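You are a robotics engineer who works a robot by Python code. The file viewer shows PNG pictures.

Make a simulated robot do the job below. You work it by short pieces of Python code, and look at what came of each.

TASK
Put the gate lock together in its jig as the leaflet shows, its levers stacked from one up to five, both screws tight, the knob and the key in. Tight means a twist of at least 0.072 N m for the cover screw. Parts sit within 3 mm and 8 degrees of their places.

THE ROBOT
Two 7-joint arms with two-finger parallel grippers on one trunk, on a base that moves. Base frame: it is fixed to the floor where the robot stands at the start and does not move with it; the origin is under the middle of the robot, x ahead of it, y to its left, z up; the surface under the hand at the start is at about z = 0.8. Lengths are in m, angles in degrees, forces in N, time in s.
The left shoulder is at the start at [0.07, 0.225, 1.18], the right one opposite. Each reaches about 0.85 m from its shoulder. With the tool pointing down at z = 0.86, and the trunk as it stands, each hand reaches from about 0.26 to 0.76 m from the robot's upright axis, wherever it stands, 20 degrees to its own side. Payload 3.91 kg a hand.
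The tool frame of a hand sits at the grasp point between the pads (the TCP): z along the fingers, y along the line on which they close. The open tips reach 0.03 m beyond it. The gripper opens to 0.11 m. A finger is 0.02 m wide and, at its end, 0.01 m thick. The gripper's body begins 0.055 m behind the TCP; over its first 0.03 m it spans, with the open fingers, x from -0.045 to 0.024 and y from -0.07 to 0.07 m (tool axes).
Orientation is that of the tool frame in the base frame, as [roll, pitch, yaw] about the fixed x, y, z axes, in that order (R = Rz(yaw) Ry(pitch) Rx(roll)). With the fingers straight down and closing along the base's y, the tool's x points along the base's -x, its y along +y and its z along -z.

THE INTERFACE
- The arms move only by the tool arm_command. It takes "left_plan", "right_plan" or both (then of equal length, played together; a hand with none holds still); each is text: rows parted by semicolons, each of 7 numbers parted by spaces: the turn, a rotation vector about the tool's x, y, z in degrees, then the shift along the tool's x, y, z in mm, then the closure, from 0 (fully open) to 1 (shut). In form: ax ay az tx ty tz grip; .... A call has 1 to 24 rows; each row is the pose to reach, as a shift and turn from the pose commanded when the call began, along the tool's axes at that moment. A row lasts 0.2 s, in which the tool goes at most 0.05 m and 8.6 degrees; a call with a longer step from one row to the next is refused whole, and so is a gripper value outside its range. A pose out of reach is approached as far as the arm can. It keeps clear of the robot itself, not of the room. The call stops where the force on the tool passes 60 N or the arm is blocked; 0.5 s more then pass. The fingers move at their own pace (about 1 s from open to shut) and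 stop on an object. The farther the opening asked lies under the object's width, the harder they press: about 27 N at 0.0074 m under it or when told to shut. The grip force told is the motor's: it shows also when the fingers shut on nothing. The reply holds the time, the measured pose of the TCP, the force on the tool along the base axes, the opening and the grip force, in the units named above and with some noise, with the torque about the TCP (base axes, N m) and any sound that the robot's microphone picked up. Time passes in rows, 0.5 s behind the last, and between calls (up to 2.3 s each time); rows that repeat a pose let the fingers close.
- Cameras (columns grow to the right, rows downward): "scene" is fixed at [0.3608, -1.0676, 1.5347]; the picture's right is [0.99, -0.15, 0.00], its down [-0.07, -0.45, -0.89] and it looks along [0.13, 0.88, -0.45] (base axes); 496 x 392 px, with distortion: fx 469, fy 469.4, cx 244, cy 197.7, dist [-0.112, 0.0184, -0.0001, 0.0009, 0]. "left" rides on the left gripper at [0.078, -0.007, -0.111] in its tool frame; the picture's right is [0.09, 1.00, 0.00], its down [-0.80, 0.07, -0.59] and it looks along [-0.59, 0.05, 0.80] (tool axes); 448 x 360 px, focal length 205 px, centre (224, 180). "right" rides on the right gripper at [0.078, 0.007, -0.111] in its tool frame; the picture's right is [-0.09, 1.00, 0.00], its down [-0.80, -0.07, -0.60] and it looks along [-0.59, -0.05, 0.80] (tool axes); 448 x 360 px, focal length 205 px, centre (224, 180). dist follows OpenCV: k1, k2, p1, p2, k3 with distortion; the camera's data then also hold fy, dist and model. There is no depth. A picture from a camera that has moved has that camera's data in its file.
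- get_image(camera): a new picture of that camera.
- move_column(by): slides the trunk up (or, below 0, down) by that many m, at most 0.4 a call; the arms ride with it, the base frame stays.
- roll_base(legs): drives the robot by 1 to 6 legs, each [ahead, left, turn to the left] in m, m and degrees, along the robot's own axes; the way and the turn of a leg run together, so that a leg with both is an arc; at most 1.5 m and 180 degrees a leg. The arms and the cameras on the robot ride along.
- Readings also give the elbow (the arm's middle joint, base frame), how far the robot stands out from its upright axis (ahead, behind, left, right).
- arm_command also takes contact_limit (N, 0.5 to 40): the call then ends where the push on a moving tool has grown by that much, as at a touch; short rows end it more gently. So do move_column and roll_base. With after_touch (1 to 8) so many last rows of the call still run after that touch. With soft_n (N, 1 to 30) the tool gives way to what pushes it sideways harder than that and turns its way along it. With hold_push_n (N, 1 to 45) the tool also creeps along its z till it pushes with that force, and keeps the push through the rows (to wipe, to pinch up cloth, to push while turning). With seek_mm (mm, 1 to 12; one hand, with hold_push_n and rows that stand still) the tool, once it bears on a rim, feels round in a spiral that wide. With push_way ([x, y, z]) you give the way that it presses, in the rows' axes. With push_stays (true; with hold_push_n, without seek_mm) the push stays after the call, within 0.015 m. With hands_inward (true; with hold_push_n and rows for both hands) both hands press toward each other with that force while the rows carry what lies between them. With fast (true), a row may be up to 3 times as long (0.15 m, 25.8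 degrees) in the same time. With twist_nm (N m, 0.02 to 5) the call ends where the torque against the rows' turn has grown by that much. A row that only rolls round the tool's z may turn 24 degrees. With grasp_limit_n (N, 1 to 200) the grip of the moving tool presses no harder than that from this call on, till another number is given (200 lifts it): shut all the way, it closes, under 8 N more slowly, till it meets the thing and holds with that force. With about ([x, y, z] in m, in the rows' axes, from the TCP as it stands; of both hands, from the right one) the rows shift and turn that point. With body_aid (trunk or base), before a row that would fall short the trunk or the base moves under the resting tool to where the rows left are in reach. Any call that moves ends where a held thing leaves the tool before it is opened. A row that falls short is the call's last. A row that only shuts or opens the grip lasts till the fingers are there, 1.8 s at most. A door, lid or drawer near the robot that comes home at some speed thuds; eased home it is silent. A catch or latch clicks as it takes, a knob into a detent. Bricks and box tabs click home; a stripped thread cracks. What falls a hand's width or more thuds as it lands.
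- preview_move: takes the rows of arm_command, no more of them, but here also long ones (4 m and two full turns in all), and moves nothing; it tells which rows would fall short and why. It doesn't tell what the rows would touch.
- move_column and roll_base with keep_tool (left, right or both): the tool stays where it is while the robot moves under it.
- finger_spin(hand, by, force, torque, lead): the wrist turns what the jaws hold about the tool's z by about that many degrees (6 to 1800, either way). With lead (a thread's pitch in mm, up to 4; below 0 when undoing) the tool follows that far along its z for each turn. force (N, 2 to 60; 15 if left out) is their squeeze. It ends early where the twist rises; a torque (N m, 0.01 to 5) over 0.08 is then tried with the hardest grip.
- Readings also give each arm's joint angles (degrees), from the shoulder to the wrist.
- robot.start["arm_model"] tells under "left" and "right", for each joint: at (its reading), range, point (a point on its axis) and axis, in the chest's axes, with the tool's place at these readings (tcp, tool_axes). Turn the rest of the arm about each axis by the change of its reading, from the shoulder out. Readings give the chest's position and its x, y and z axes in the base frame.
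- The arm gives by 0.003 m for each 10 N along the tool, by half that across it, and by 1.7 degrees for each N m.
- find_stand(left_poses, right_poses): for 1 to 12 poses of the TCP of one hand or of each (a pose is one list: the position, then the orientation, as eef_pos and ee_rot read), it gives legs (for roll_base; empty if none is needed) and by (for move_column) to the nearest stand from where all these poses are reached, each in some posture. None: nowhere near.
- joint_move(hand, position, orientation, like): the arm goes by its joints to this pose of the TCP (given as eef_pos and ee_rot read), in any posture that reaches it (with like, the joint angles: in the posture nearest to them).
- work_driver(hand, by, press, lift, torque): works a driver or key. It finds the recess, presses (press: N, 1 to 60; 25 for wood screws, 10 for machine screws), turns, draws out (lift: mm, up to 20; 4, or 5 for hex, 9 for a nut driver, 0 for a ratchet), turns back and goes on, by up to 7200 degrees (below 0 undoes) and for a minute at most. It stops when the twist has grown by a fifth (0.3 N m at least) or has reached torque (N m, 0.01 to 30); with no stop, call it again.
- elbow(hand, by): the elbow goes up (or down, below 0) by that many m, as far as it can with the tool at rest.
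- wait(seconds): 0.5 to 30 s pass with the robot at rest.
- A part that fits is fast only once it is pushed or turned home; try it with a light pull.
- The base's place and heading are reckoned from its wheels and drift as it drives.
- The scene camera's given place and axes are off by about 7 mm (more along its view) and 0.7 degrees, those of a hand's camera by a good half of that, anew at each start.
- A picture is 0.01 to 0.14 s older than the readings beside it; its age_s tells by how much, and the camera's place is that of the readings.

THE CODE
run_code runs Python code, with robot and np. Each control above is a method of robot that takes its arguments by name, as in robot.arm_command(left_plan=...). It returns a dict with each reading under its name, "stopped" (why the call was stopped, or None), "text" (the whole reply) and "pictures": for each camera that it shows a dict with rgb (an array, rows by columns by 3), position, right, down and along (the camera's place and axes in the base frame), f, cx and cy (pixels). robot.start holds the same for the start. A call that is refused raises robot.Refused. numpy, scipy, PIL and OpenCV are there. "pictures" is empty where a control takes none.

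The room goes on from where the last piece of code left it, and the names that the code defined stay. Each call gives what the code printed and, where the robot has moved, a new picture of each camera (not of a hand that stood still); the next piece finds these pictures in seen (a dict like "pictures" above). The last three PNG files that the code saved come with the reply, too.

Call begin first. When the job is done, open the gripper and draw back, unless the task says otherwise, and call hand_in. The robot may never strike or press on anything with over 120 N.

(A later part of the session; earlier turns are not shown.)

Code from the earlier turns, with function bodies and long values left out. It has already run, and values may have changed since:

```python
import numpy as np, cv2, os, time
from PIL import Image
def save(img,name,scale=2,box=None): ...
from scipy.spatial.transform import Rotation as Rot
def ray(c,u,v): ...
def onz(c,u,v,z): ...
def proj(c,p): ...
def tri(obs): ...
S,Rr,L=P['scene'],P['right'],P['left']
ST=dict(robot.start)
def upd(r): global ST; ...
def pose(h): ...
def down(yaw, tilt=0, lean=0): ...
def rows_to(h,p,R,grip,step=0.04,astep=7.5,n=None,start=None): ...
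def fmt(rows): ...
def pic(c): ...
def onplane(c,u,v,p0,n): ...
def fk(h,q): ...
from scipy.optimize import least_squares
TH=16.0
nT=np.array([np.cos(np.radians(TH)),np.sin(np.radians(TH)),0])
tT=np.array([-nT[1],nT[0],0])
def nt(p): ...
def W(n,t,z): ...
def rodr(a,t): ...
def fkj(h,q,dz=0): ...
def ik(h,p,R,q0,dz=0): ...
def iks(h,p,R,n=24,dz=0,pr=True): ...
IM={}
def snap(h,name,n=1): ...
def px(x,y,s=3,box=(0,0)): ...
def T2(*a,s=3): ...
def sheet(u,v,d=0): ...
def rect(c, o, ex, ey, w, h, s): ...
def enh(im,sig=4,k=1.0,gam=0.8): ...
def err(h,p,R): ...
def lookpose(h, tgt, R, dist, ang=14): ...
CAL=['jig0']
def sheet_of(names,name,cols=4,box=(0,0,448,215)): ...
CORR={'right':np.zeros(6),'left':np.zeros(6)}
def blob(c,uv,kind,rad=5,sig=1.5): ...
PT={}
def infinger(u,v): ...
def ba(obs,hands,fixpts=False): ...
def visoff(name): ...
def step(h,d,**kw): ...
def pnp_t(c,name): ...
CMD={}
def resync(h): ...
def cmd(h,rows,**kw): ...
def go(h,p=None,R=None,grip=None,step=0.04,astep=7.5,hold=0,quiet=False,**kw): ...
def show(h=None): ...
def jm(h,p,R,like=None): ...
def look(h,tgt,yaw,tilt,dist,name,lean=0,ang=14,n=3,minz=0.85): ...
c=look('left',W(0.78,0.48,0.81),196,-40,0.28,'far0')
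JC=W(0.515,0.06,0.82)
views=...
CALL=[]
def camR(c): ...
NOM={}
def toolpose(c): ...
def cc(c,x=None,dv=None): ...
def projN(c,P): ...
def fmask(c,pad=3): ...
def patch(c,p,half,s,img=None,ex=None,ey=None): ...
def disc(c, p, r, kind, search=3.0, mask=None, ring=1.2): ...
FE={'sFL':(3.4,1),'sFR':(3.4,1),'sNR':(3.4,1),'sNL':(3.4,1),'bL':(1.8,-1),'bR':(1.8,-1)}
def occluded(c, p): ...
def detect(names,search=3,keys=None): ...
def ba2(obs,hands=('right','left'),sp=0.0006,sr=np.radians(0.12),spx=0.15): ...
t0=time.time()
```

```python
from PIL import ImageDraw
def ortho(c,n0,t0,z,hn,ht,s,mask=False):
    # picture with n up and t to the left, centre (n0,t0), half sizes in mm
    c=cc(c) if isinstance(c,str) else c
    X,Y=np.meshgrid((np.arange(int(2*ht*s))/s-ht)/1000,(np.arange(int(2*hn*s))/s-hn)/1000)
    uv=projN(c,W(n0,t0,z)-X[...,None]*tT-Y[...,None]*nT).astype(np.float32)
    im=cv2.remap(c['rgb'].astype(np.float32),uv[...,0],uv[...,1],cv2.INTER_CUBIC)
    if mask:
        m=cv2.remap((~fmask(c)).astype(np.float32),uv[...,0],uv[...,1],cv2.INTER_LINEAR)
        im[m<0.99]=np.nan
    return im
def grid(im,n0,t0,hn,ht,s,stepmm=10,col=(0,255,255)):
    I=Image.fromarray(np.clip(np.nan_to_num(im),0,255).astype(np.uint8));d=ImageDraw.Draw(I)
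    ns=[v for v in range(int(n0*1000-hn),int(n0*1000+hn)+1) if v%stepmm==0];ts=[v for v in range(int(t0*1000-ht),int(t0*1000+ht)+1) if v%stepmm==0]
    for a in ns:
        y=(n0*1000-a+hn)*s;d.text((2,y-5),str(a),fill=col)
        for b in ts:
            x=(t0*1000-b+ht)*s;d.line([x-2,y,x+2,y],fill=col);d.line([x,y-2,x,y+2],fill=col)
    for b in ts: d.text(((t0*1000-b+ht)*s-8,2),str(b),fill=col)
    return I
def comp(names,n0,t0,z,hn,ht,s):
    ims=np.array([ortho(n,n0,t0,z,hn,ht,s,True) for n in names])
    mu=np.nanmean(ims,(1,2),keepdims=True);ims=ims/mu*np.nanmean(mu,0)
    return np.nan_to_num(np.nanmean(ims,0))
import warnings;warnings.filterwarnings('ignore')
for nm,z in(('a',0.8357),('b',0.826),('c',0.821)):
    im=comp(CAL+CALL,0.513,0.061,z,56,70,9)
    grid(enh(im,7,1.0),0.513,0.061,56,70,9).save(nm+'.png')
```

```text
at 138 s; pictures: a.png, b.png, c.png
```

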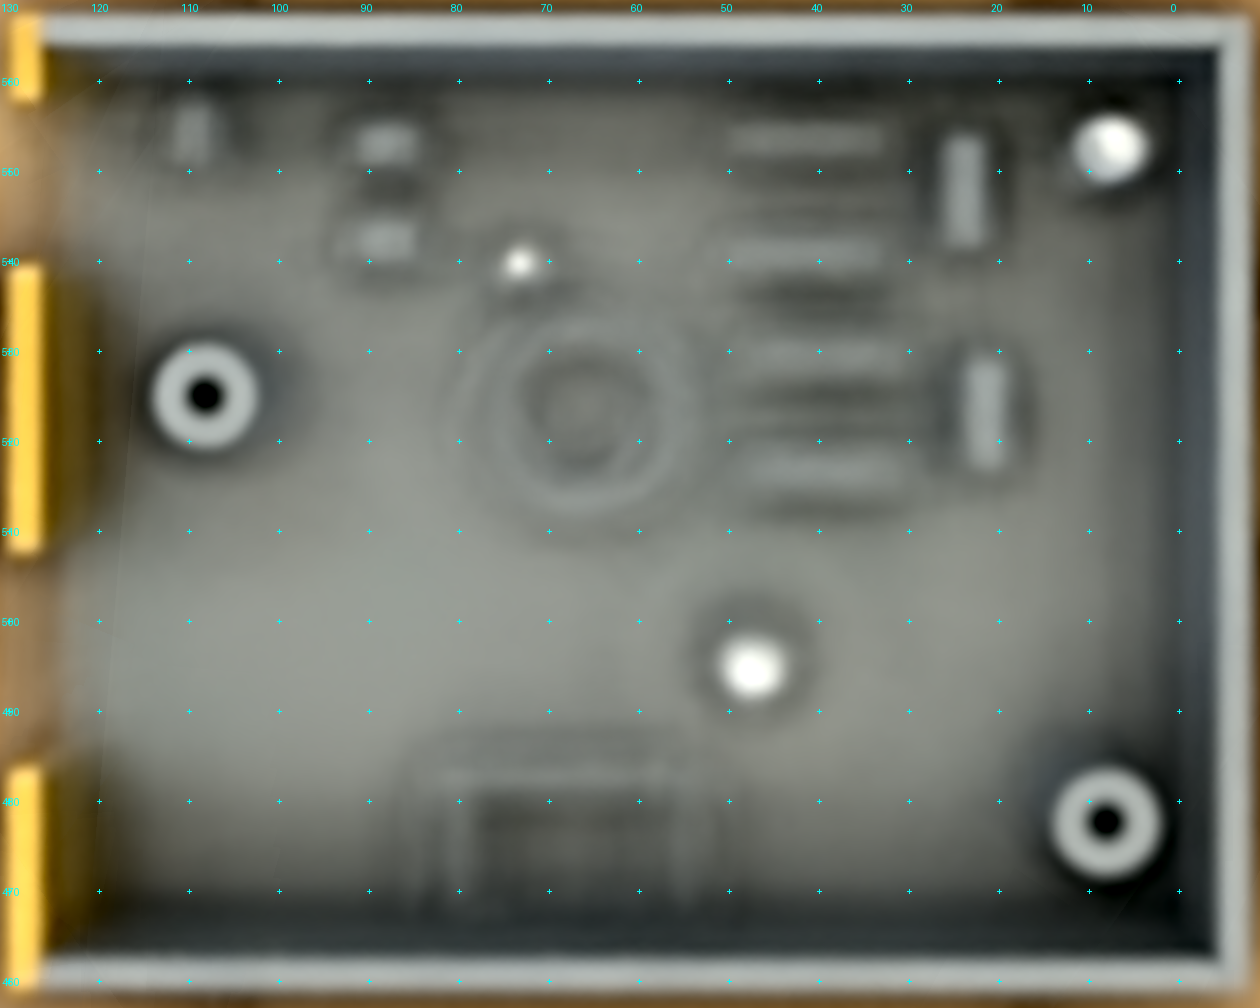

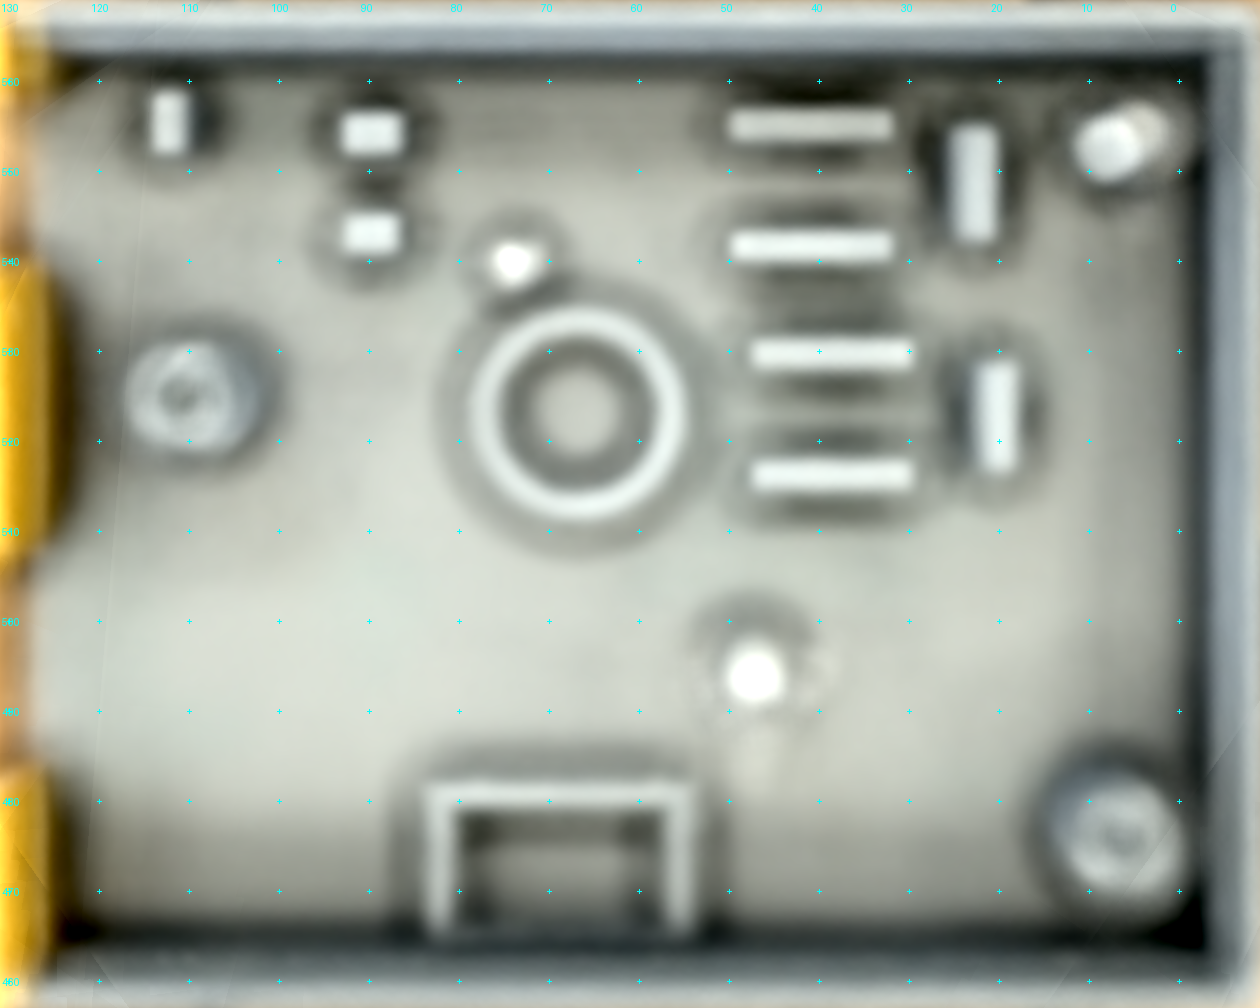

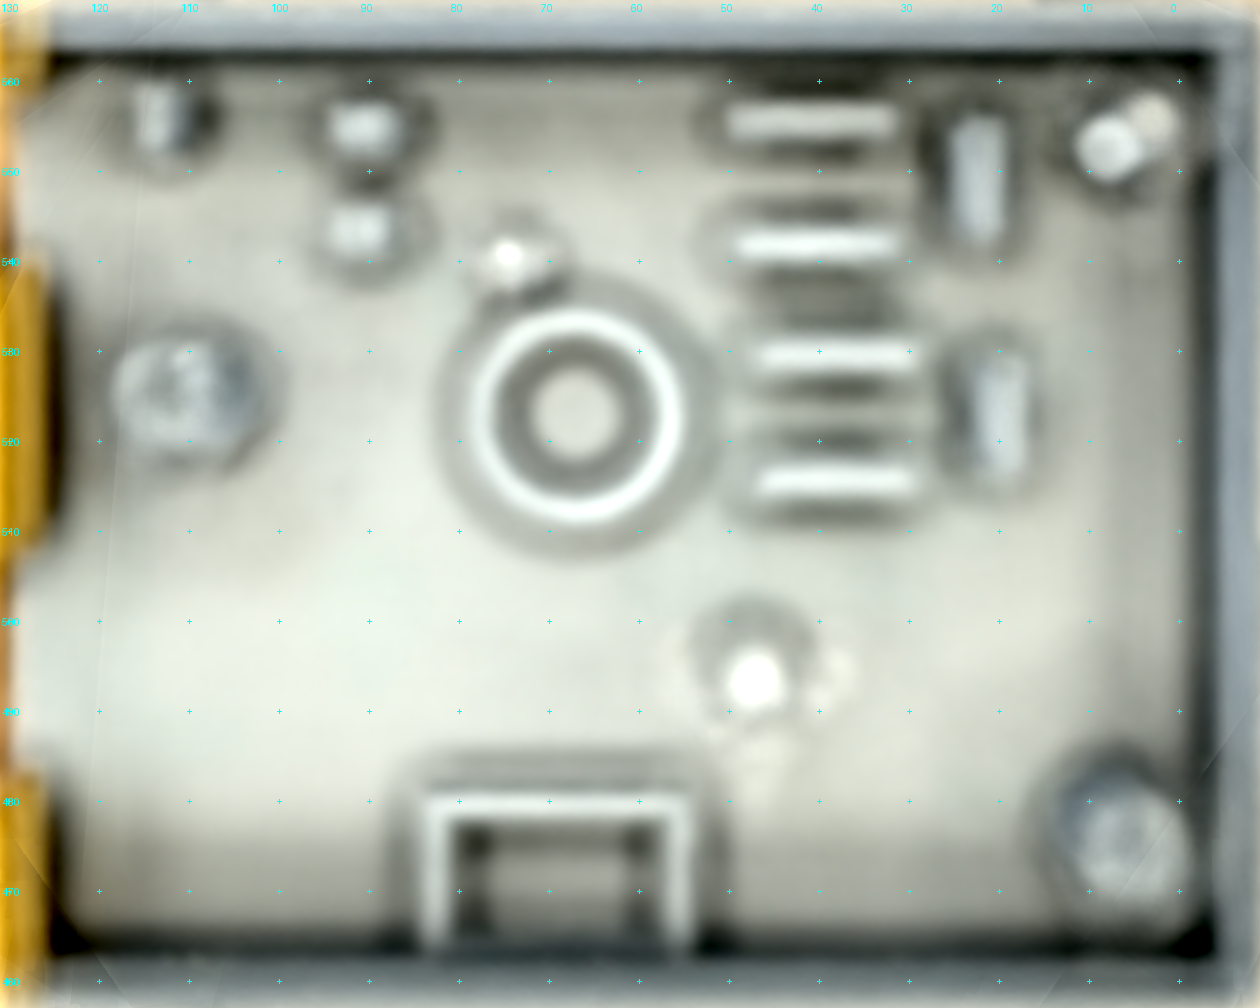

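```python
CAMS={}
def sweep(names,n0,t0,hn,ht,zs,s=3):
    cs=[cc(n) for n in names];ms=[(~fmask(c)).astype(np.float32) for c in cs];gs=[c['rgb'].astype(np.float32).mean(2) for c in cs]
    X,Y=np.meshgrid((np.arange(int(2*ht*s))/s-ht)/1000,(np.arange(int(2*hn*s))/s-hn)/1000);out=[]
    for z in zs:
        v=[]
        for c,m,g in zip(cs,ms,gs):
            uv=projN(c,W(n0,t0,z)-X[...,None]*tT-Y[...,None]*nT).astype(np.float32)
            if cv2.remap(m,uv[...,0],uv[...,1],cv2.INTER_LINEAR).min()<0.99: continue
            a=cv2.remap(g,uv[...,0],uv[...,1],cv2.INTER_CUBIC);a=a-a.mean();v.append(a/np.linalg.norm(a))
        out.append(np.linalg.norm(np.mean(v,0))**2 if len(v)>1 else 0)
    out=np.array(out);return round(zs[out.argmax()],4),round(out.max(),2)
zs=np.arange(0.815,0.848,0.0005);AL=CAL+CALL
for nm,a in dict(ring=(0.523,0.0667,13,13),pocket=(0.477,0.069,7,16),rib=(0.5358,0.0395,9,10),rib4=(0.5163,0.0385,4,11),stop1=(0.5485,0.023,8,4),stop2=(0.523,0.0205,8,4),g1=(0.5485,0.0897,9,5),g0=(0.555,0.112,5,4),pin=(0.4947,0.0473,4.5,4.5),pin2=(0.5525,0.0077,4.5,4.5),pin3=(0.54,0.0735,3.5,3.5),boss=(0.525,0.108,6,6),face=(0.524,0.128,18,4)).items():
    print(nm,sweep(AL,*a,zs))
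def overlay(c,segs,box,s=5,col=(0,255,255),en=True):
    c=cc(c) if isinstance(c,str) else c
    im=c['rgb'][box[1]:box[3],box[0]:box[2]]
    if en: im=enh(im,1.2,0.7)
    im=cv2.resize(np.ascontiguousarray(im),None,fx=s,fy=s,interpolation=cv2.INTER_CUBIC)
    for sg in segs:
        cl=col
        if isinstance(sg,tuple): sg,cl=sg
        uv=(projN(c,np.array(sg))-[box[0],box[1]]+0.5)*s-0.5
        if len(uv)==1: cv2.circle(im,tuple((uv[0]*16).astype(int)),32,cl,-1,cv2.LINE_AA,4)
        else: cv2.polylines(im,[(uv*16).astype(np.int32)],False,cl,1,cv2.LINE_AA,4)
    return im
def fingersegs(c):
    w=c['w']/2;o=[]
    for s in(-1,1):
        for l in([(0.01,w,0.03),(0.01,w+0.01,0.03),(-0.01,w+0.01,0.03),(-0.01,w,0.03),(0.01,w,0.03),(0.01,w,-0.03)],[(-0.01,w,0.03),(-0.01,w,-0.03)]):
            o.append((np.array(l)*[1,s,1])@c['M'].T+c['P'])
    return o
Image.fromarray(np.vstack([overlay(n,fingersegs(cc(n)),(90,120,360,215),5) for n in('cr1','cl7')])).save('a.png')
```

```text
ring (np.float64(0.824), np.float32(0.8))
pocket (np.float64(0.8245), np.float32(0.83))
rib (np.float64(0.826), np.float32(0.86))
rib4 (np.float64(0.826), np.float32(0.85))
stop1 (np.float64(0.83), np.float32(0.91))
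stop2 (np.float64(0.8305), np.float32(0.91))
g1 (np.float64(0.8285), np.float32(0.87))
g0 (np.float64(0.8285), np.float32(0.89))
pin (np.float64(0.8405), np.float32(0.9))
pin2 (np.float64(0.8405), np.float32(0.89))
pin3 (np.float64(0.8315), np.float32(0.78))
boss (np.float64(0.836), np.float32(0.93))
face (np.float64(0.836), np.float32(0.87))
at 138 s; pictures: a.png
```

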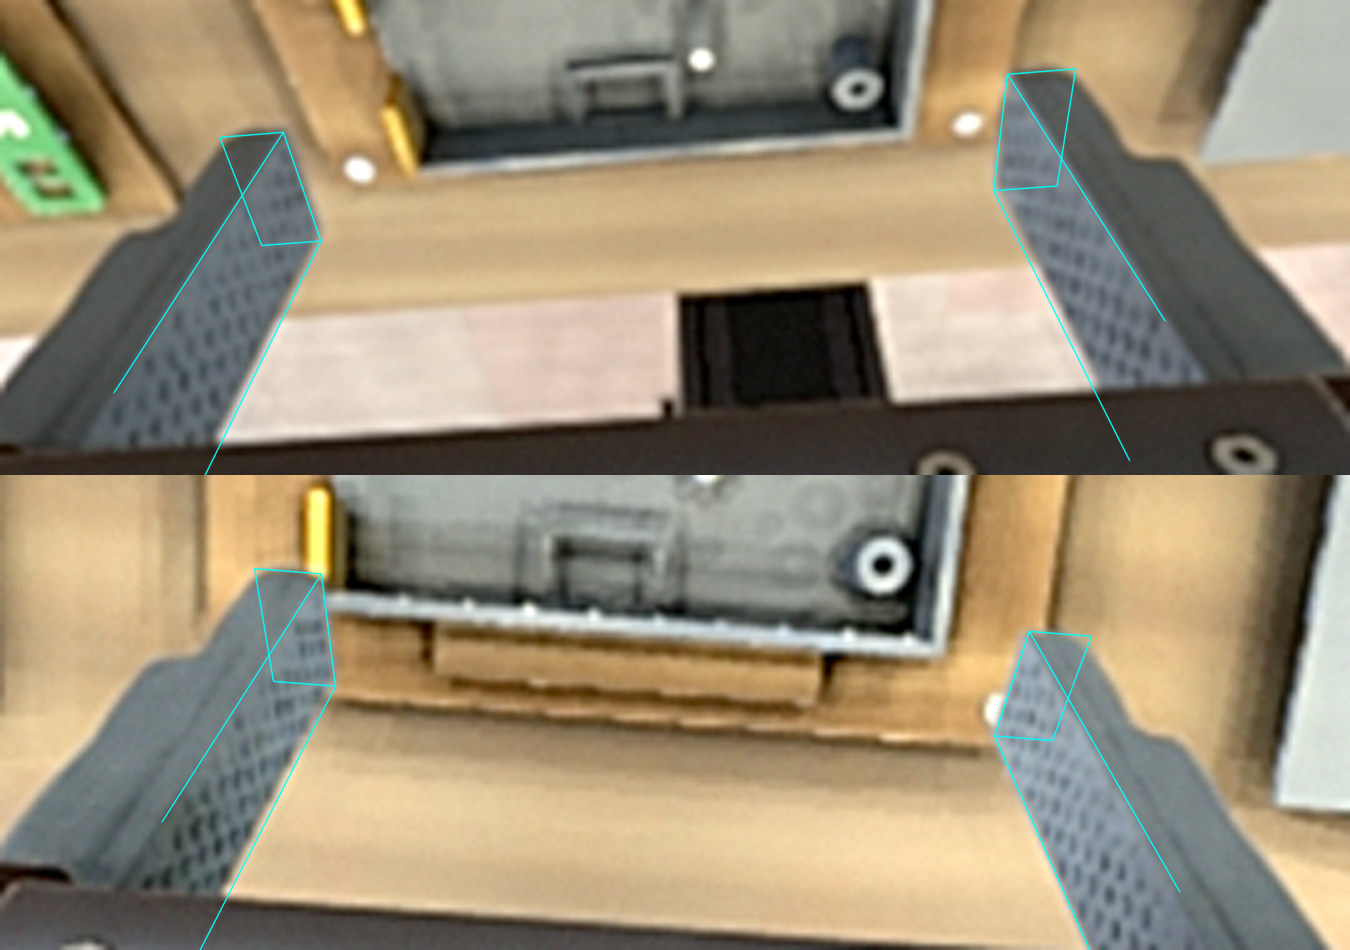

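```python
def cg(names,n0,t0,z,hn,ht,s,st=5,k=1.0): return np.array(grid(enh(comp(names,n0,t0,z,hn,ht,s),0.8*s,k),n0,t0,hn,ht,s,st))
Image.fromarray(cg(AL,0.540,0.068,0.829,28,58,11)).save('a.png')
Image.fromarray(np.hstack([cg(AL,0.4947,0.0473,0.8405,10,10,20),cg(AL,0.5525,0.0077,0.8405,10,10,20),cg(AL,0.54,0.0735,0.8315,10,10,20)])).save('b.png')
Image.fromarray(cg(AL,0.498,0.06,0.8243,40,40,12)).save('c.png')
for k,p,r_ in(('pin',W(0.4947,0.0473,0.8405),2.2),('pin2',W(0.5525,0.0077,0.8405),2.2)):
    o=[]
    for n in AL:
        c=cc(n);b=disc(c,p,r_,1,2.5,fmask(c))
        if b is not None and b[1]>15:o.append((c,*b[0]))
    q,e_=tri(o);print(k,nt(q),len(o),np.std(e_,0))
```

```text
pin [0.4955 0.0475 0.8414] 29 [0.3901 0.4287]
pin2 [0.5527 0.0081 0.8416] 29 [0.3862 0.4511]
at 138 s; pictures: a.png, b.png, c.png
```

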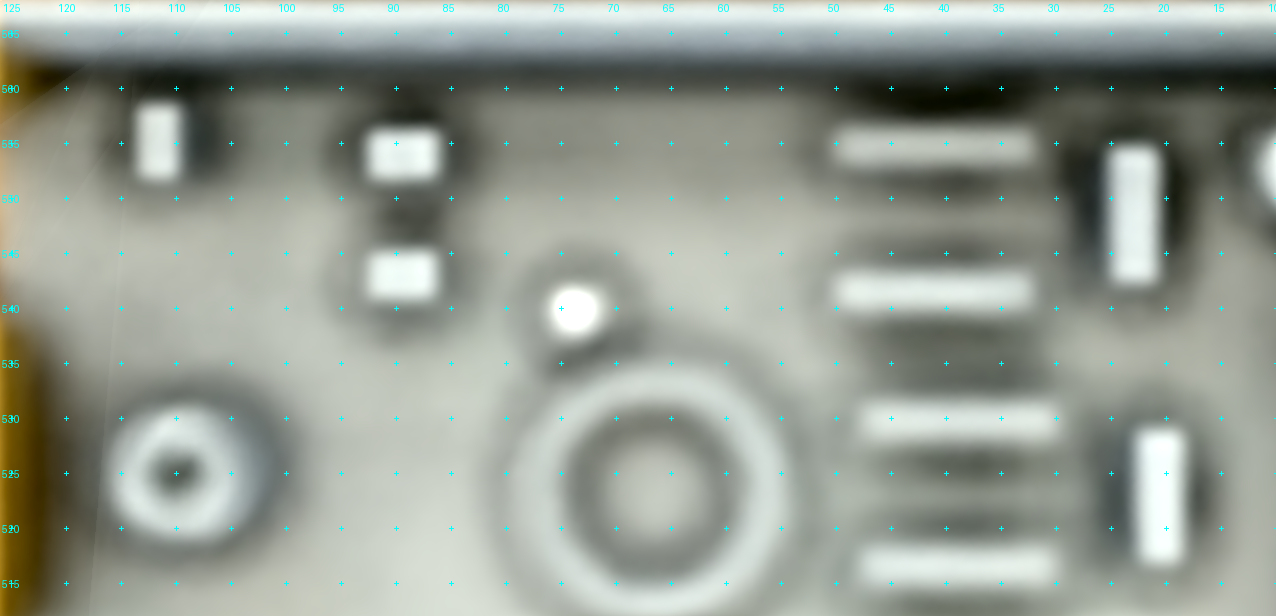

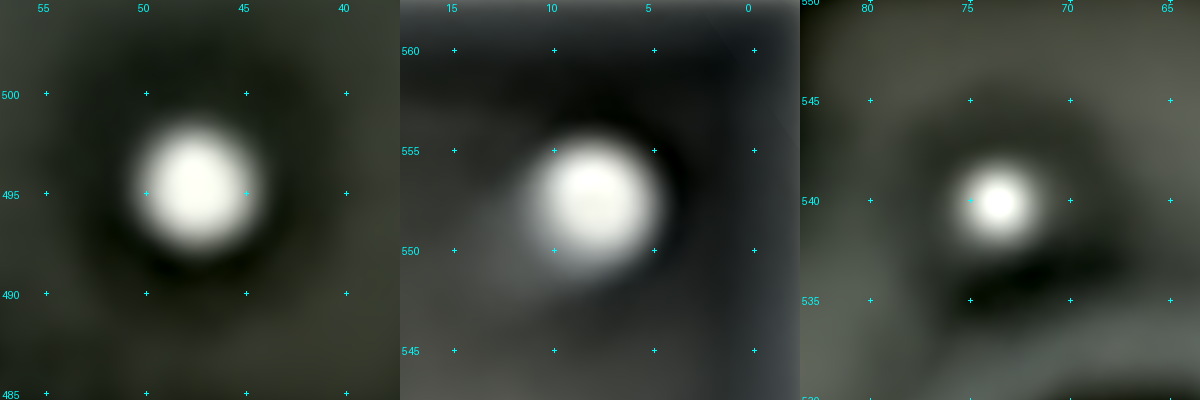

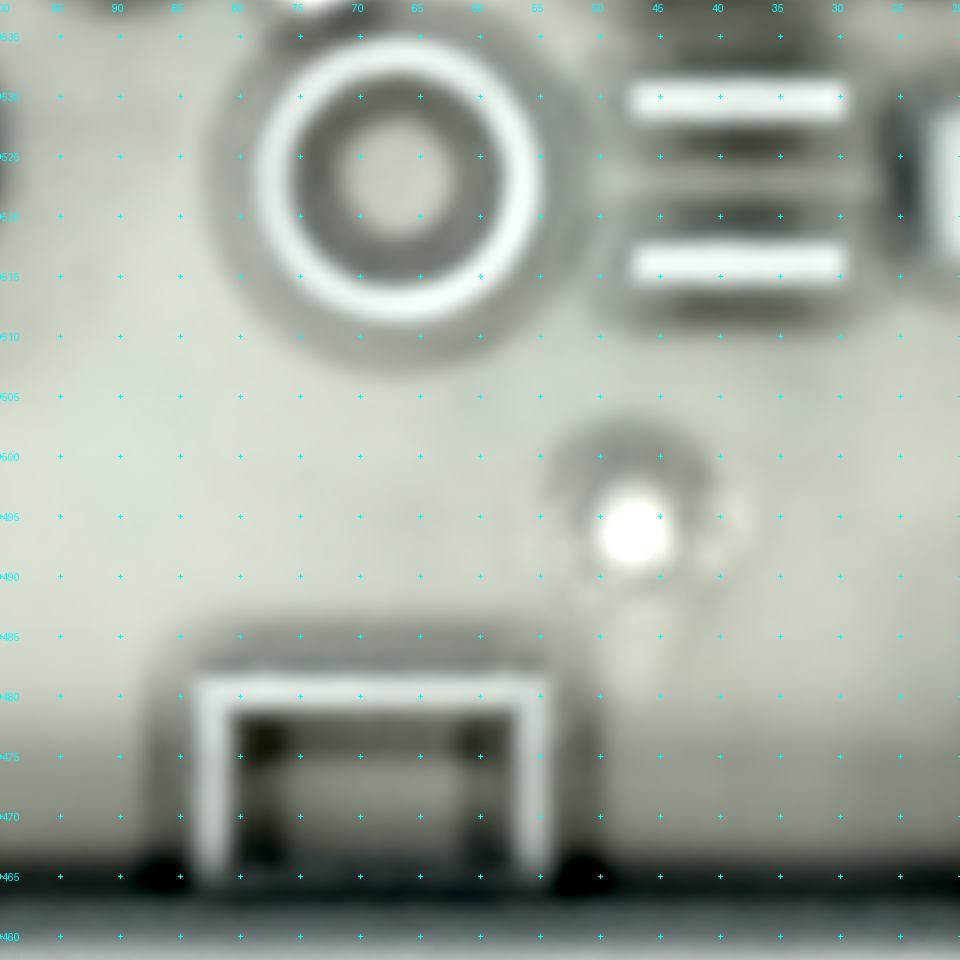

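```python
TF={'R':Rot.identity(),'t':np.zeros(3)}   # world = R*reported + t
def pose(h):
    return TF['R'].apply(np.array(ST[h+'_eef_pos'],float))+TF['t'],TF['R']*Rot.from_euler('xyz',ST[h+'_ee_rot'],degrees=True)
def pic(h):
    r=robot.get_image(camera=h);c=dict(r['pictures'][h])
    if h!='scene':
        c['position']=TF['R'].apply(c['position'])+TF['t']
        for k in('right','down','along'): c[k]=TF['R'].apply(c[k])
    return c
def jm(h,p,R,like=None):
    kw={} if like is None else {'like':[float(x) for x in like]}
    p=TF['R'].inv().apply(np.array(p)-TF['t']);R=TF['R'].inv()*R
    r=robot.joint_move(hand=h,position=[float(x) for x in p],orientation=[float(x) for x in R.as_euler('xyz',degrees=True)],**kw);upd(r);resync(h);show(h);return r
def base():
    x,y,a=ST['robot x, y, heading'];p=nt(TF['R'].apply([x,y,0])+TF['t']);return p[0],p[1],a+TF['R'].as_rotvec(degrees=True)[2]-TH
def drive(n,t):
    b=base();a=np.radians(b[2]);dn,dt=n-b[0],t-b[1]
    r=upd(robot.roll_base(legs=[[float(dn*np.cos(a)+dt*np.sin(a)),float(-dn*np.sin(a)+dt*np.cos(a)),0.0]]))
    for h in CMD: resync(h)
    print('base',np.round(base(),4),r['stopped'])
def locate(name,search=3,keys=None,sp=0.003,sr=0.15,sz=None,pr=True,extra=None):
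    # fit this picture's hand pose to the jig's marks
    c0=IM[name];c0['dv']=c0.get('dv',np.zeros(6))
    for s_ in (search,2):
        obs=detect([name],s_,keys)
        if len(obs)==0: print('no marks');return None
        def f(x):
            c=cc(c0,dv=x);r=np.concatenate([projN(c,PT[k])-uv for _,k,uv in obs])/0.15
            r=np.sign(r)*np.sqrt(8*(np.sqrt(1+r*r/4)-1))
            return np.r_[r,x[:3]/[sp,sp,sz or sp],x[3:]/np.radians([0.1,0.1,sr])]
        s=least_squares(f,c0['dv'],x_scale=0.001);c0['dv']=s.x
    if pr: print('locate',[o[1] for o in obs],'res %.2f'%(np.abs(s.fun[:-6]).max()*0.15),'dv',(nt(s.x[:3])*1000).round(1),np.degrees(s.x[3:]).round(2))
    return cc(c0)
def register(names,search=8):
    a=[];b=[];rz=[]
    for n in names:
        c=locate(n,search,sp=0.01,sr=1.0,sz=0.001)
        a.append(IM[n]['fp']);b.append(c['P']);rz.append(IM[n]['dv'][5])
    R=Rot.from_rotvec([0,0,np.mean(rz)]);t=np.mean(b,0)-R.apply(np.mean(a,0));t[2]=0
    TF['t']=R.apply(TF['t'])+t;TF['R']=R*TF['R']
    for h in CMD: CMD[h]=(R.apply(CMD[h][0])+t,R*CMD[h][1])
    print('registered: shift',(nt(np.mean(b,0)-np.mean(a,0))*1000).round(1),'turn %.2f'%np.degrees(np.mean(rz)))
print(base())
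go('left',W(0.49,0.06,0.95),quiet=True)
drive(0.16,0.12)
for i,(y,t,d) in enumerate([(196,-14,0.24),(216,-8,0.23),(176,-14,0.25)]): look('left',JC,y,t,d,'g%d'%i)
register(['g0','g1','g2']);show()
```

```text
(np.float64(0.06597472017109177), np.float64(0.0004316229212366847), np.float64(-0.3000000000000007))
base [ 0.1608  0.1238 -0.2   ] None
locate ['sFL', 'sFR', 'sNR', 'bL', 'bR'] res 0.09 dv [-3.  -0.6  0.1] [ 0.01 -0.   -0.13]
locate ['sFR', 'sNR', 'sNL', 'bL', 'bR'] res 0.17 dv [-1.9 -0.4 -0.4] [-0.    0.02  0.  ]
locate ['sFL', 'sNR', 'sNL', 'bL', 'bR'] res 0.22 dv [-2.3 -0.9 -1.4] [-0.   -0.01 -0.14]
registered: shift [-2.4 -0.7 -0.6] turn -0.09
left nt [0.4637 0.0721 0.9431] yaw 175.8 z [ 0.23  -0.085 -0.969] F [0.1 1.  0.1] T [0.01, -0.02, 0.01] w 0.1101 gf 0.0 q [ 121    1 -107  126  -62    2   15] | stop None
right nt [ 0.5697 -0.1813  1.0011] yaw 195.8 z [-0.003  0.004 -1.   ] F [ 0.3 -0.5 -0.1] T [-0.01, -0.01, 0.01] w 0.1099 gf 0.2 q [ 145   57 -141  119  -76   23  -38] | stop None
at 145 s; pictures: scene, right, left
```

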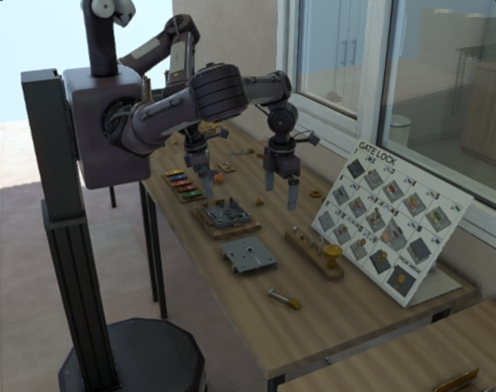

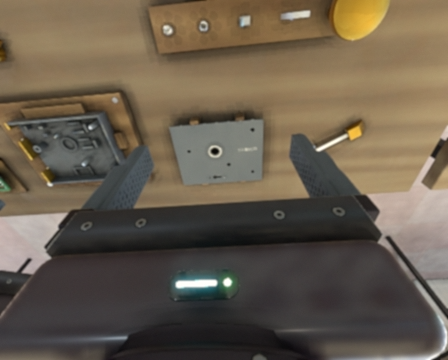

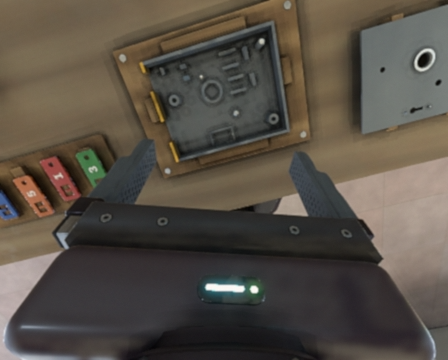

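```python
c=cc('far0');
for k,(x,y) in dict(head=(478,222),slot=(426,456),esc=(674,205),spr1=(708,725),spr2=(847,738)).items(): print(k,nt(onz(c,*px(x,y,4,(60,0)),0.812)))
DB=(onz(c,*px(478,222,4,(60,0)),0.812)+onz(c,*px(426,456,4,(60,0)),0.812))/2
def tryview(h,tgt,y,t,d,l=0):
    R=down(y,t,l);p=lookpose(h,tgt,R,d);q0=list(ST[h+'_joint angles'])
    y0=np.degrees(np.arctan2(*pose(h)[1].apply([-1,0,0])[[1,0]]))%360
    q0[6]=np.clip(q0[6]+(y-y0)*(1 if h=='left' else -1),-170,170)
    q,e_,m=ik(h,p,R,q0);return round(e_),round(m),q.round(0)
for v in [(196,-20,0.21),(196,0,0.22),(240,-10,0.21),(286,-10,0.21),(150,-14,0.21),(106,-14,0.21),(196,-40,0.22),(330,0,0.22)]: print(v,tryview('left',DB,*v))
```

```text
head [0.8299 0.5377 0.812 ]
slot [0.7522 0.5472 0.812 ]
esc [0.8424 0.4756 0.812 ]
spr1 [0.6747 0.4531 0.812 ]
spr2 [0.6739 0.409  0.812 ]
(196, -20, 0.21) (0, 20, array([ 86.,  67., -93.,  84., -64.,  -7., -74.]))
(196, 0, 0.22) (0, 7, array([ 102.,   37., -123.,   47.,  -77.,   24.,  -80.]))
(240, -10, 0.21) (0, 11, array([ 100.,   45., -114.,   65.,  -73.,    4.,  -24.]))
(286, -10, 0.21) (0, 6, array([  96.,   25., -122.,   37.,  -78.,   18.,   13.]))
(150, -14, 0.21) (0, 17, array([  98.,   54., -113.,   57.,  -67.,   22., -129.]))
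(106, -14, 0.21) (55, 0, array([  93.,   28., -147.,   20.,  -51.,   73., -164.]))
(196, -40, 0.22) (0, 40, array([ 61.,  84., -80., 104., -33., -18., -80.]))
(330, 0, 0.22) (14, 0, array([  95.,   18., -147.,   20.,  -68.,   55.,   55.]))
at 145 s; pictures: none, as the robot has not moved
```

```python
go('left',W(0.58,0.25,0.96),down(196,-15),quiet=True)
go('left',W(0.72,0.5,0.94),down(196,-20),quiet=True)
DB=W(0.80,0.53,0.812);DBV=[]
for i,v in enumerate([(196,-40,0.22),(196,-20,0.2),(196,0,0.2),(150,-14,0.2),(240,-10,0.2),(286,-14,0.2)]):
    look('left',DB,*v,'db%d'%i,minz=0.835);DBV.append('db%d'%i)
Image.fromarray(np.vstack([np.hstack([overlay(n,[],(120,10,340,190),2) for n in DBV[i:i+3]]) for i in(0,3)])).save('a.png');show('left')
```

```text
left nt [0.8071 0.4808 0.8875] yaw 286.0 z [-0.     0.235 -0.972] F [-0.4  0.   0.2] T [-0.01, -0.02, 0.01] w 0.1101 gf 0.0 q [  95   20 -120   32  -81   13   13] | stop None
at 161 s; pictures: scene, left, a.png
```

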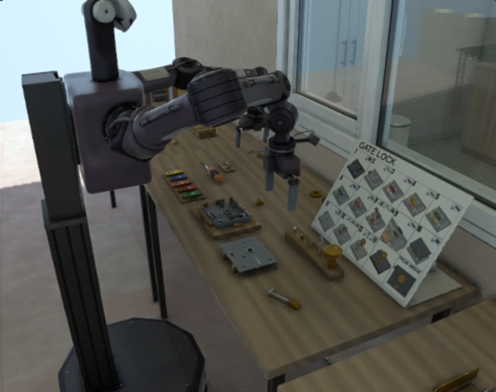

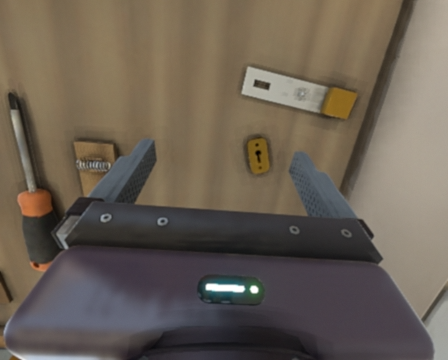

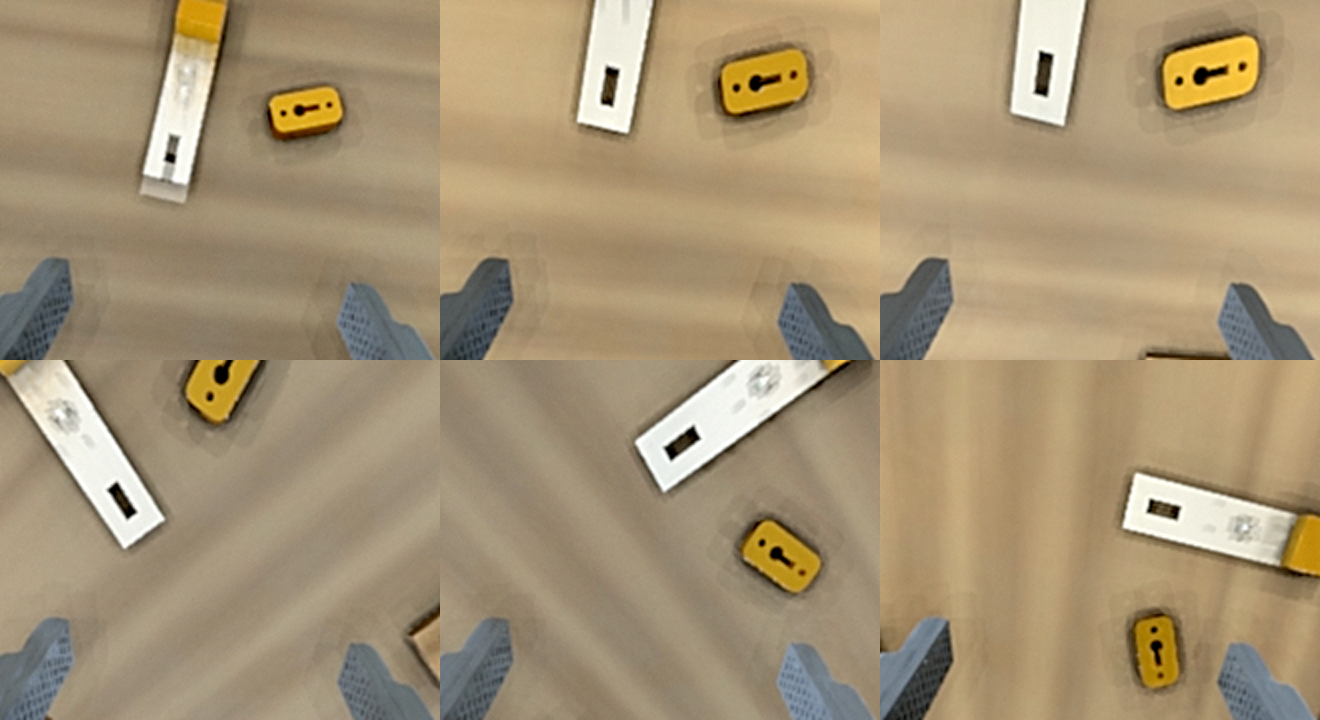

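```python
snap('left','db6',1);upd(robot.wait(seconds=2));snap('left','db7',1)
ims=[np.array(grid(ortho(n,0.84,0.52,0.808,120,65,2.4),0.84,0.52,120,65,2.4,20)) for n in ['far0']+DBV+['db7']]
Image.fromarray(np.vstack([np.hstack(ims[:4]),np.hstack(ims[4:])])).save('a.png')
for n in ['far0']+DBV: print(n,nt(IM[n]['tp']))
s2=snap('scene','s1',1)
Image.fromarray(np.hstack([cv2.resize(x['rgb'][130:175,215:285],None,fx=9,fy=9,interpolation=cv2.INTER_CUBIC) for x in(S,s2)])).save('b.png')
```

```text
far0 [0.6674 0.4743 0.9252]
db0 [0.7143 0.525  0.8761]
db1 [0.7439 0.5227 0.8782]
db2 [0.7692 0.521  0.8949]
db3 [0.7621 0.5596 0.8849]
db4 [0.7725 0.4942 0.8892]
db5 [0.8071 0.4808 0.8875]
at 163 s; pictures: scene, a.png, b.png
```

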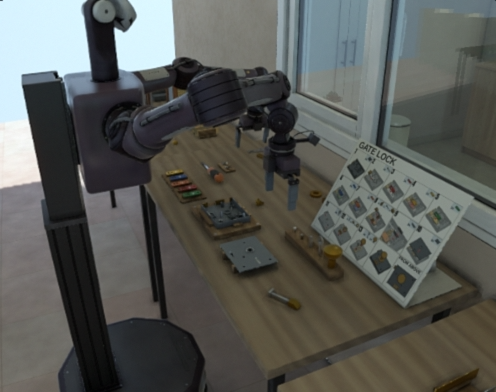

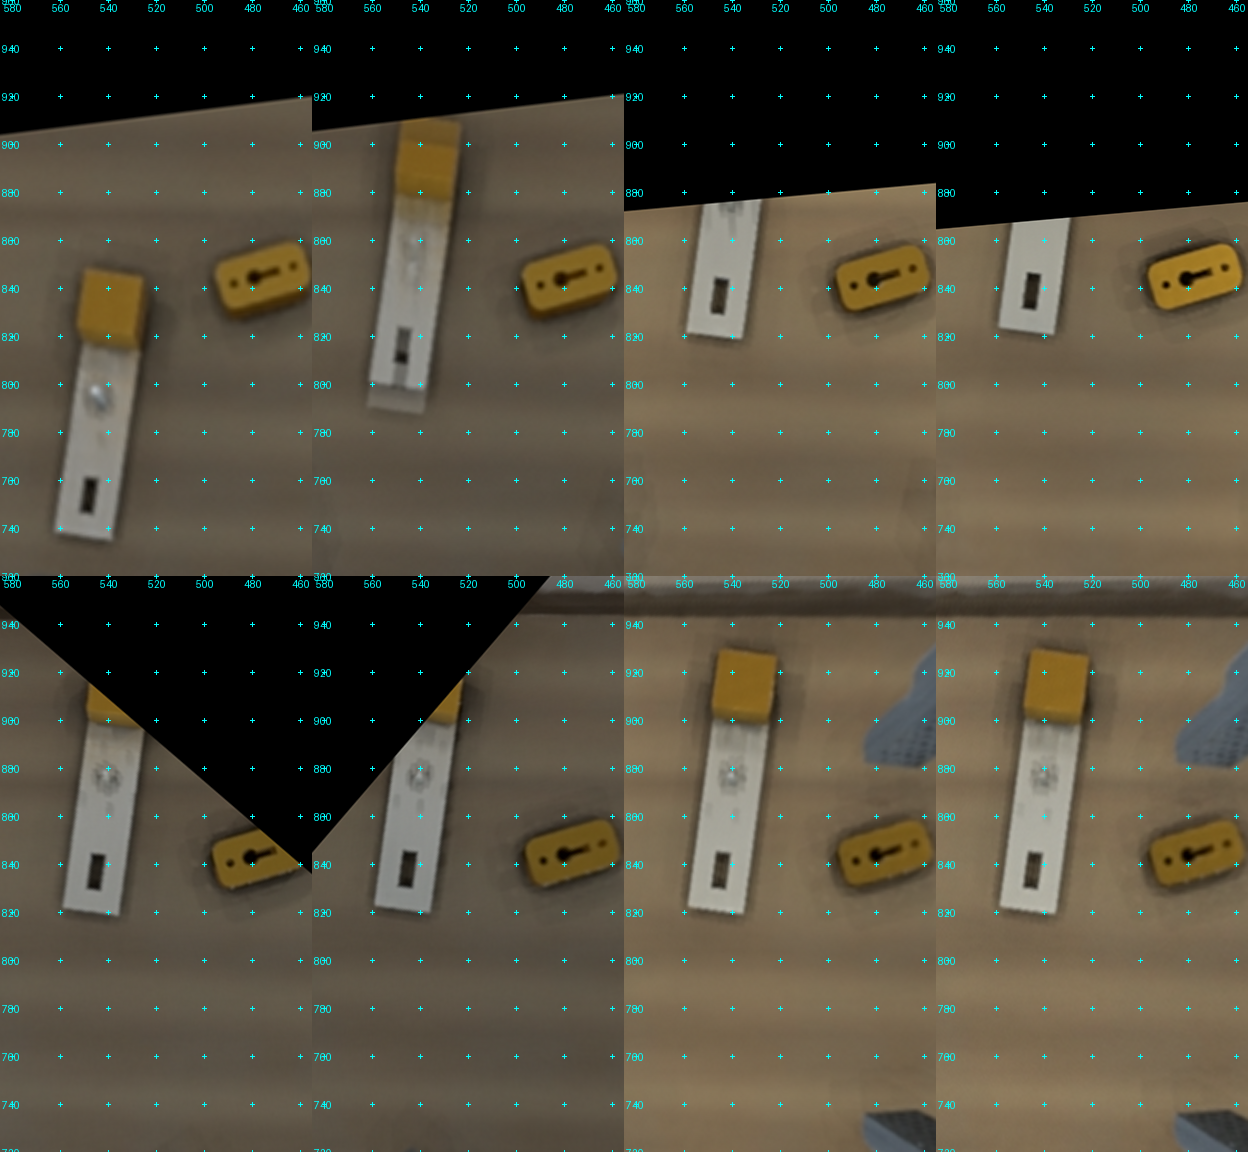

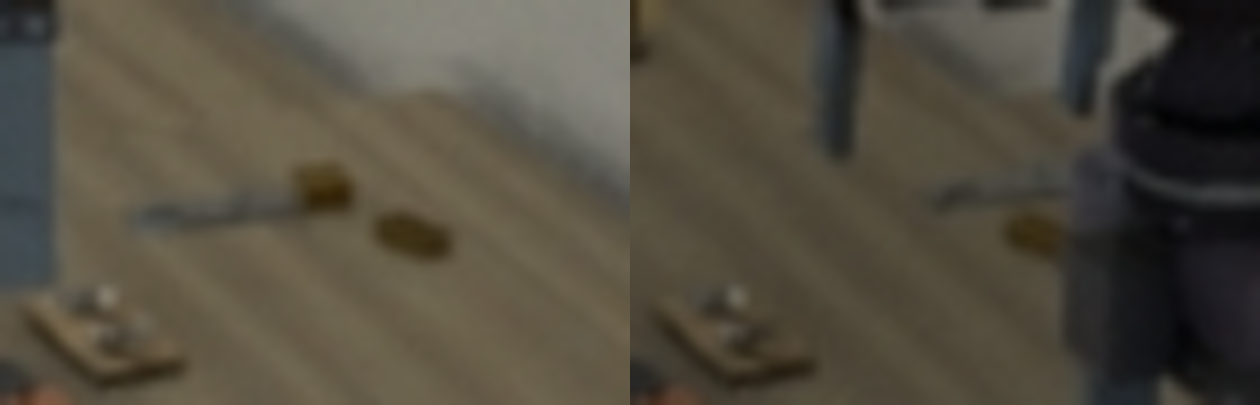

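```python
go('left',W(0.74,0.50,0.93),down(240,-20),quiet=True)
go('left',W(0.76,0.56,0.93),down(196,-65),hold=2);snap('left','w0',2)
go('left',W(0.76,0.42,0.90),down(196,-65),hold=2);snap('left','w1',2)
save(IM['w0']['rgb'],'a.png',3,(0,0,448,215));save(IM['w1']['rgb'],'b.png',3,(0,0,448,215))
```

```text
left nt [0.7604 0.5589 0.9295] yaw 195.5 z [ 0.905  0.001 -0.426] F [ 0.2 -0.1 -0.9] T [-0.01, 0.02, 0.04] w 0.1101 gf 0.0 q [ 104   86 -130  103    0  -17  -88] | stop None
left nt [0.7583 0.4159 0.8987] yaw 196.0 z [ 0.907  0.002 -0.421] F [-0.1  0.5 -0.1] T [-0.04, -0.01, 0.03] w 0.1101 gf 0.1 q [  89   70 -122  111    9  -39  -85] | stop None
at 169 s; pictures: scene, left, a.png, b.png
```

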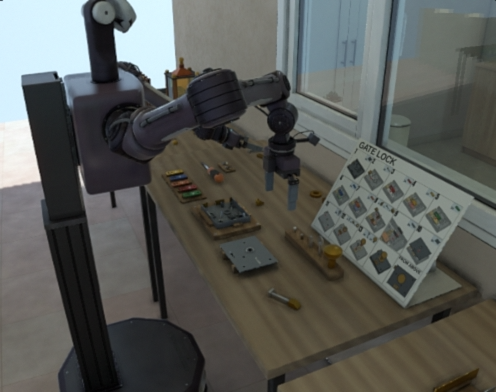

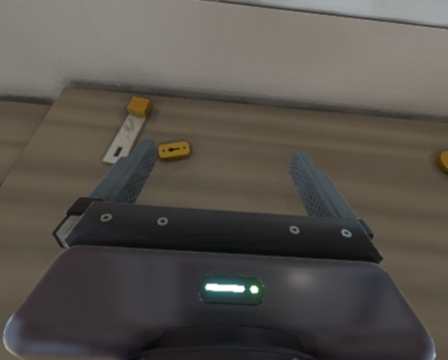

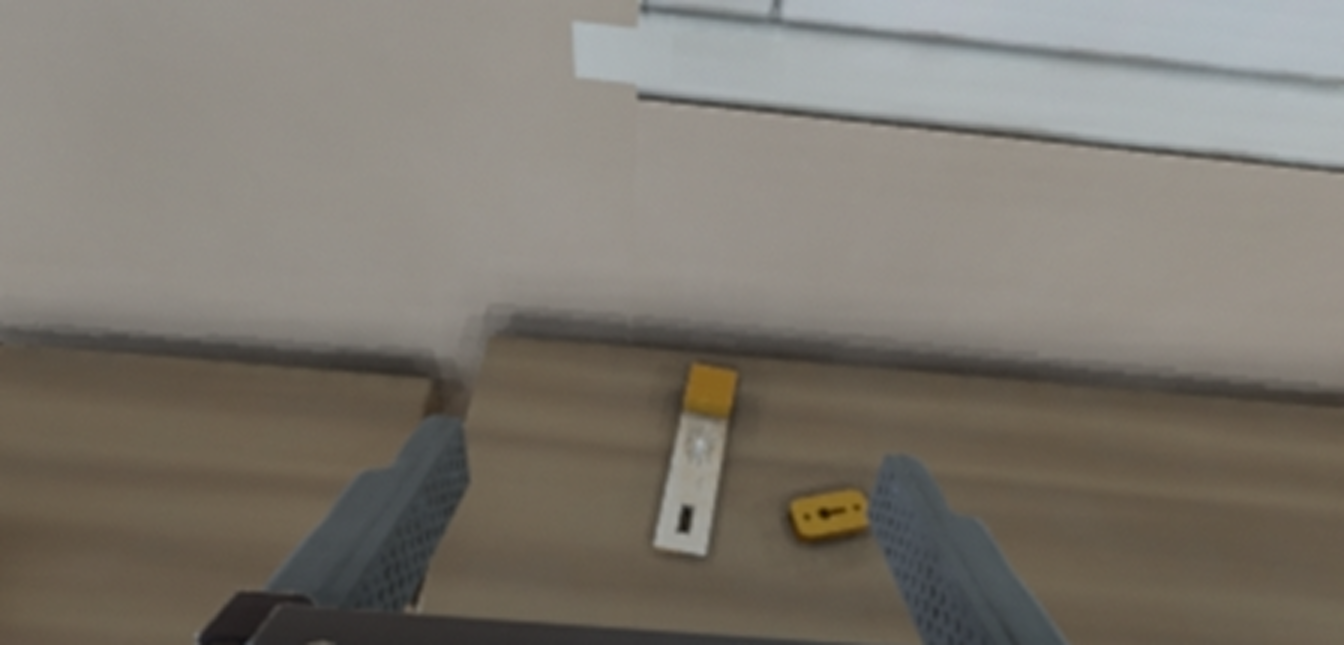

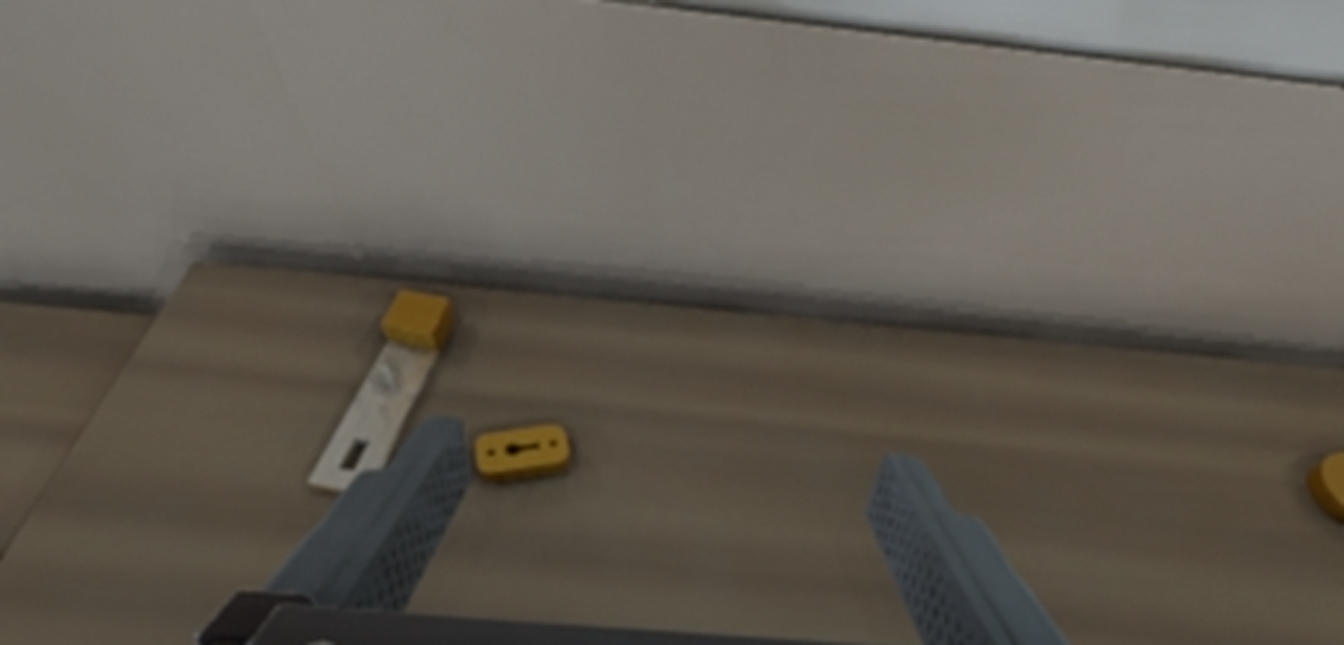

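```python
def line2d(n,x,y):
    o,d=ray(cc(n),*px(x,y));return nt(o)[[0,2]],nt(d)[[0,2]]
Ls=[line2d('w0',640,97),line2d('w0',1300,166),line2d('w1',700,8),line2d('w1',1300,82),line2d('L1',10,339),line2d('L1',400,299),line2d('L2',980,258)]
A_=np.zeros((2,2));b_=np.zeros(2)
for o,d in Ls[:6]:
    d=d/np.linalg.norm(d);M=np.eye(2)-np.outer(d,d);A_+=M;b_+=M@o;print(o,d)
print('window bottom n,z',np.linalg.solve(A_,b_))
V=DBV[1:]+['w0','w1']
zs=np.arange(0.798,0.83,0.0005)
print('tail',sweep(V,0.833,0.546,14,14,zs),'head',sweep(['db5','w0','w1','db0'][:3],0.913,0.535,17,16,zs),'esc',sweep(V,0.845,0.477,15,22,zs),'stump',sweep(['db3','db4','db5','w0','w1'],0.877,0.54,5,5,zs))
print(T2(('w0',490,337),('w1',194,264)))
```

```text
[0.693  1.0526] [ 0.8982 -0.4395]
[0.693  1.0526] [ 0.898 -0.44 ]
[0.6907 1.0209] [ 0.9376 -0.3476]
[0.6907 1.0209] [ 0.936 -0.352]
[0.5626 1.0942] [ 0.9172 -0.3984]
[0.5626 1.0942] [ 0.9198 -0.3925]
window bottom n,z [0.9726 0.9163]
tail (np.float64(0.8035), np.float32(0.89)) head (np.float64(0.801), np.float32(0.79)) esc (np.float64(0.8065), np.float32(0.89)) stump (np.float64(0.7995), np.float32(0.56))
[0.9572 0.6587 0.7885] [array([ 0. , -0.1]), array([-0.,  0.])]
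[0.7386 0.897  0.7885]
at 169 s; pictures: none, as the robot has not moved
```

```python
def align(names,n0,t0,z,hn,ht,it=2,s=4,pr=True):
    # shift each view sideways so that all agree on the patch in the level plane z
    for _ in range(it):
        ims=[ortho(n,n0,t0,z,hn,ht,s).mean(2) for n in names]
        ims=[(a-a.mean())/a.std() for a in ims];ref=np.mean(ims,0) if _ else ims[0];sh=[]
        for a in ims:
            w=np.eye(2,3,dtype=np.float32)
            try: _,w=cv2.findTransformECC(ref.astype(np.float32),a.astype(np.float32),w,cv2.MOTION_TRANSLATION,(3,60,1e-5),None,5)
            except cv2.error: print('ecc fail')
            sh.append(w[:,2]/s/1000);_=1
        sh=np.array(sh);sh-=sh.mean(0)
        for n,(dx,dy) in zip(names,sh):
            dv=IM[n].get('dv',np.zeros(6)).copy();dv[:3]+=dx*tT+dy*nT;IM[n]['dv']=dv
    if pr: print('align',[list((nt(IM[n]['dv'][:3])[:2]*1000).round(1).astype(float)) for n in names])
V=['db1','db2','db3','db4','db5','w0','w1']
align(V,0.835,0.546,0.8035,17,17)
print('tail',sweep(V,0.833,0.546,14,14,zs),'head',sweep(['db5','w0','w1'],0.913,0.535,18,16,zs),'esc',sweep(V,0.845,0.477,15,22,zs),'stump',sweep(['db3','db4','db5','w0','w1'],0.877,0.54,4,4,zs))
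Image.fromarray(np.hstack([cg(['db5'],0.875,0.54,0.8035,60,22,8,5),cg(['db5'],0.875,0.54,0.815,60,22,8,5),cg(['w0'],0.875,0.54,0.815,60,22,8,5),cg(['w1'],0.875,0.54,0.815,60,22,8,5)])).save('a.png')
```

```text
align [[np.float64(0.5), np.float64(-0.1)], [np.float64(0.1), np.float64(-0.2)], [np.float64(1.0), np.float64(0.0)], [np.float64(0.1), np.float64(0.1)], [np.float64(0.3), np.float64(0.6)], [np.float64(-1.2), np.float64(-1.3)], [np.float64(-0.9), np.float64(0.8)]]
tail (np.float64(0.8035), np.float32(0.99)) head (np.float64(0.814), np.float32(0.83)) esc (np.float64(0.808), np.float32(0.91)) stump (np.float64(0.807), np.float32(0.59))
at 169 s; pictures: a.png
```

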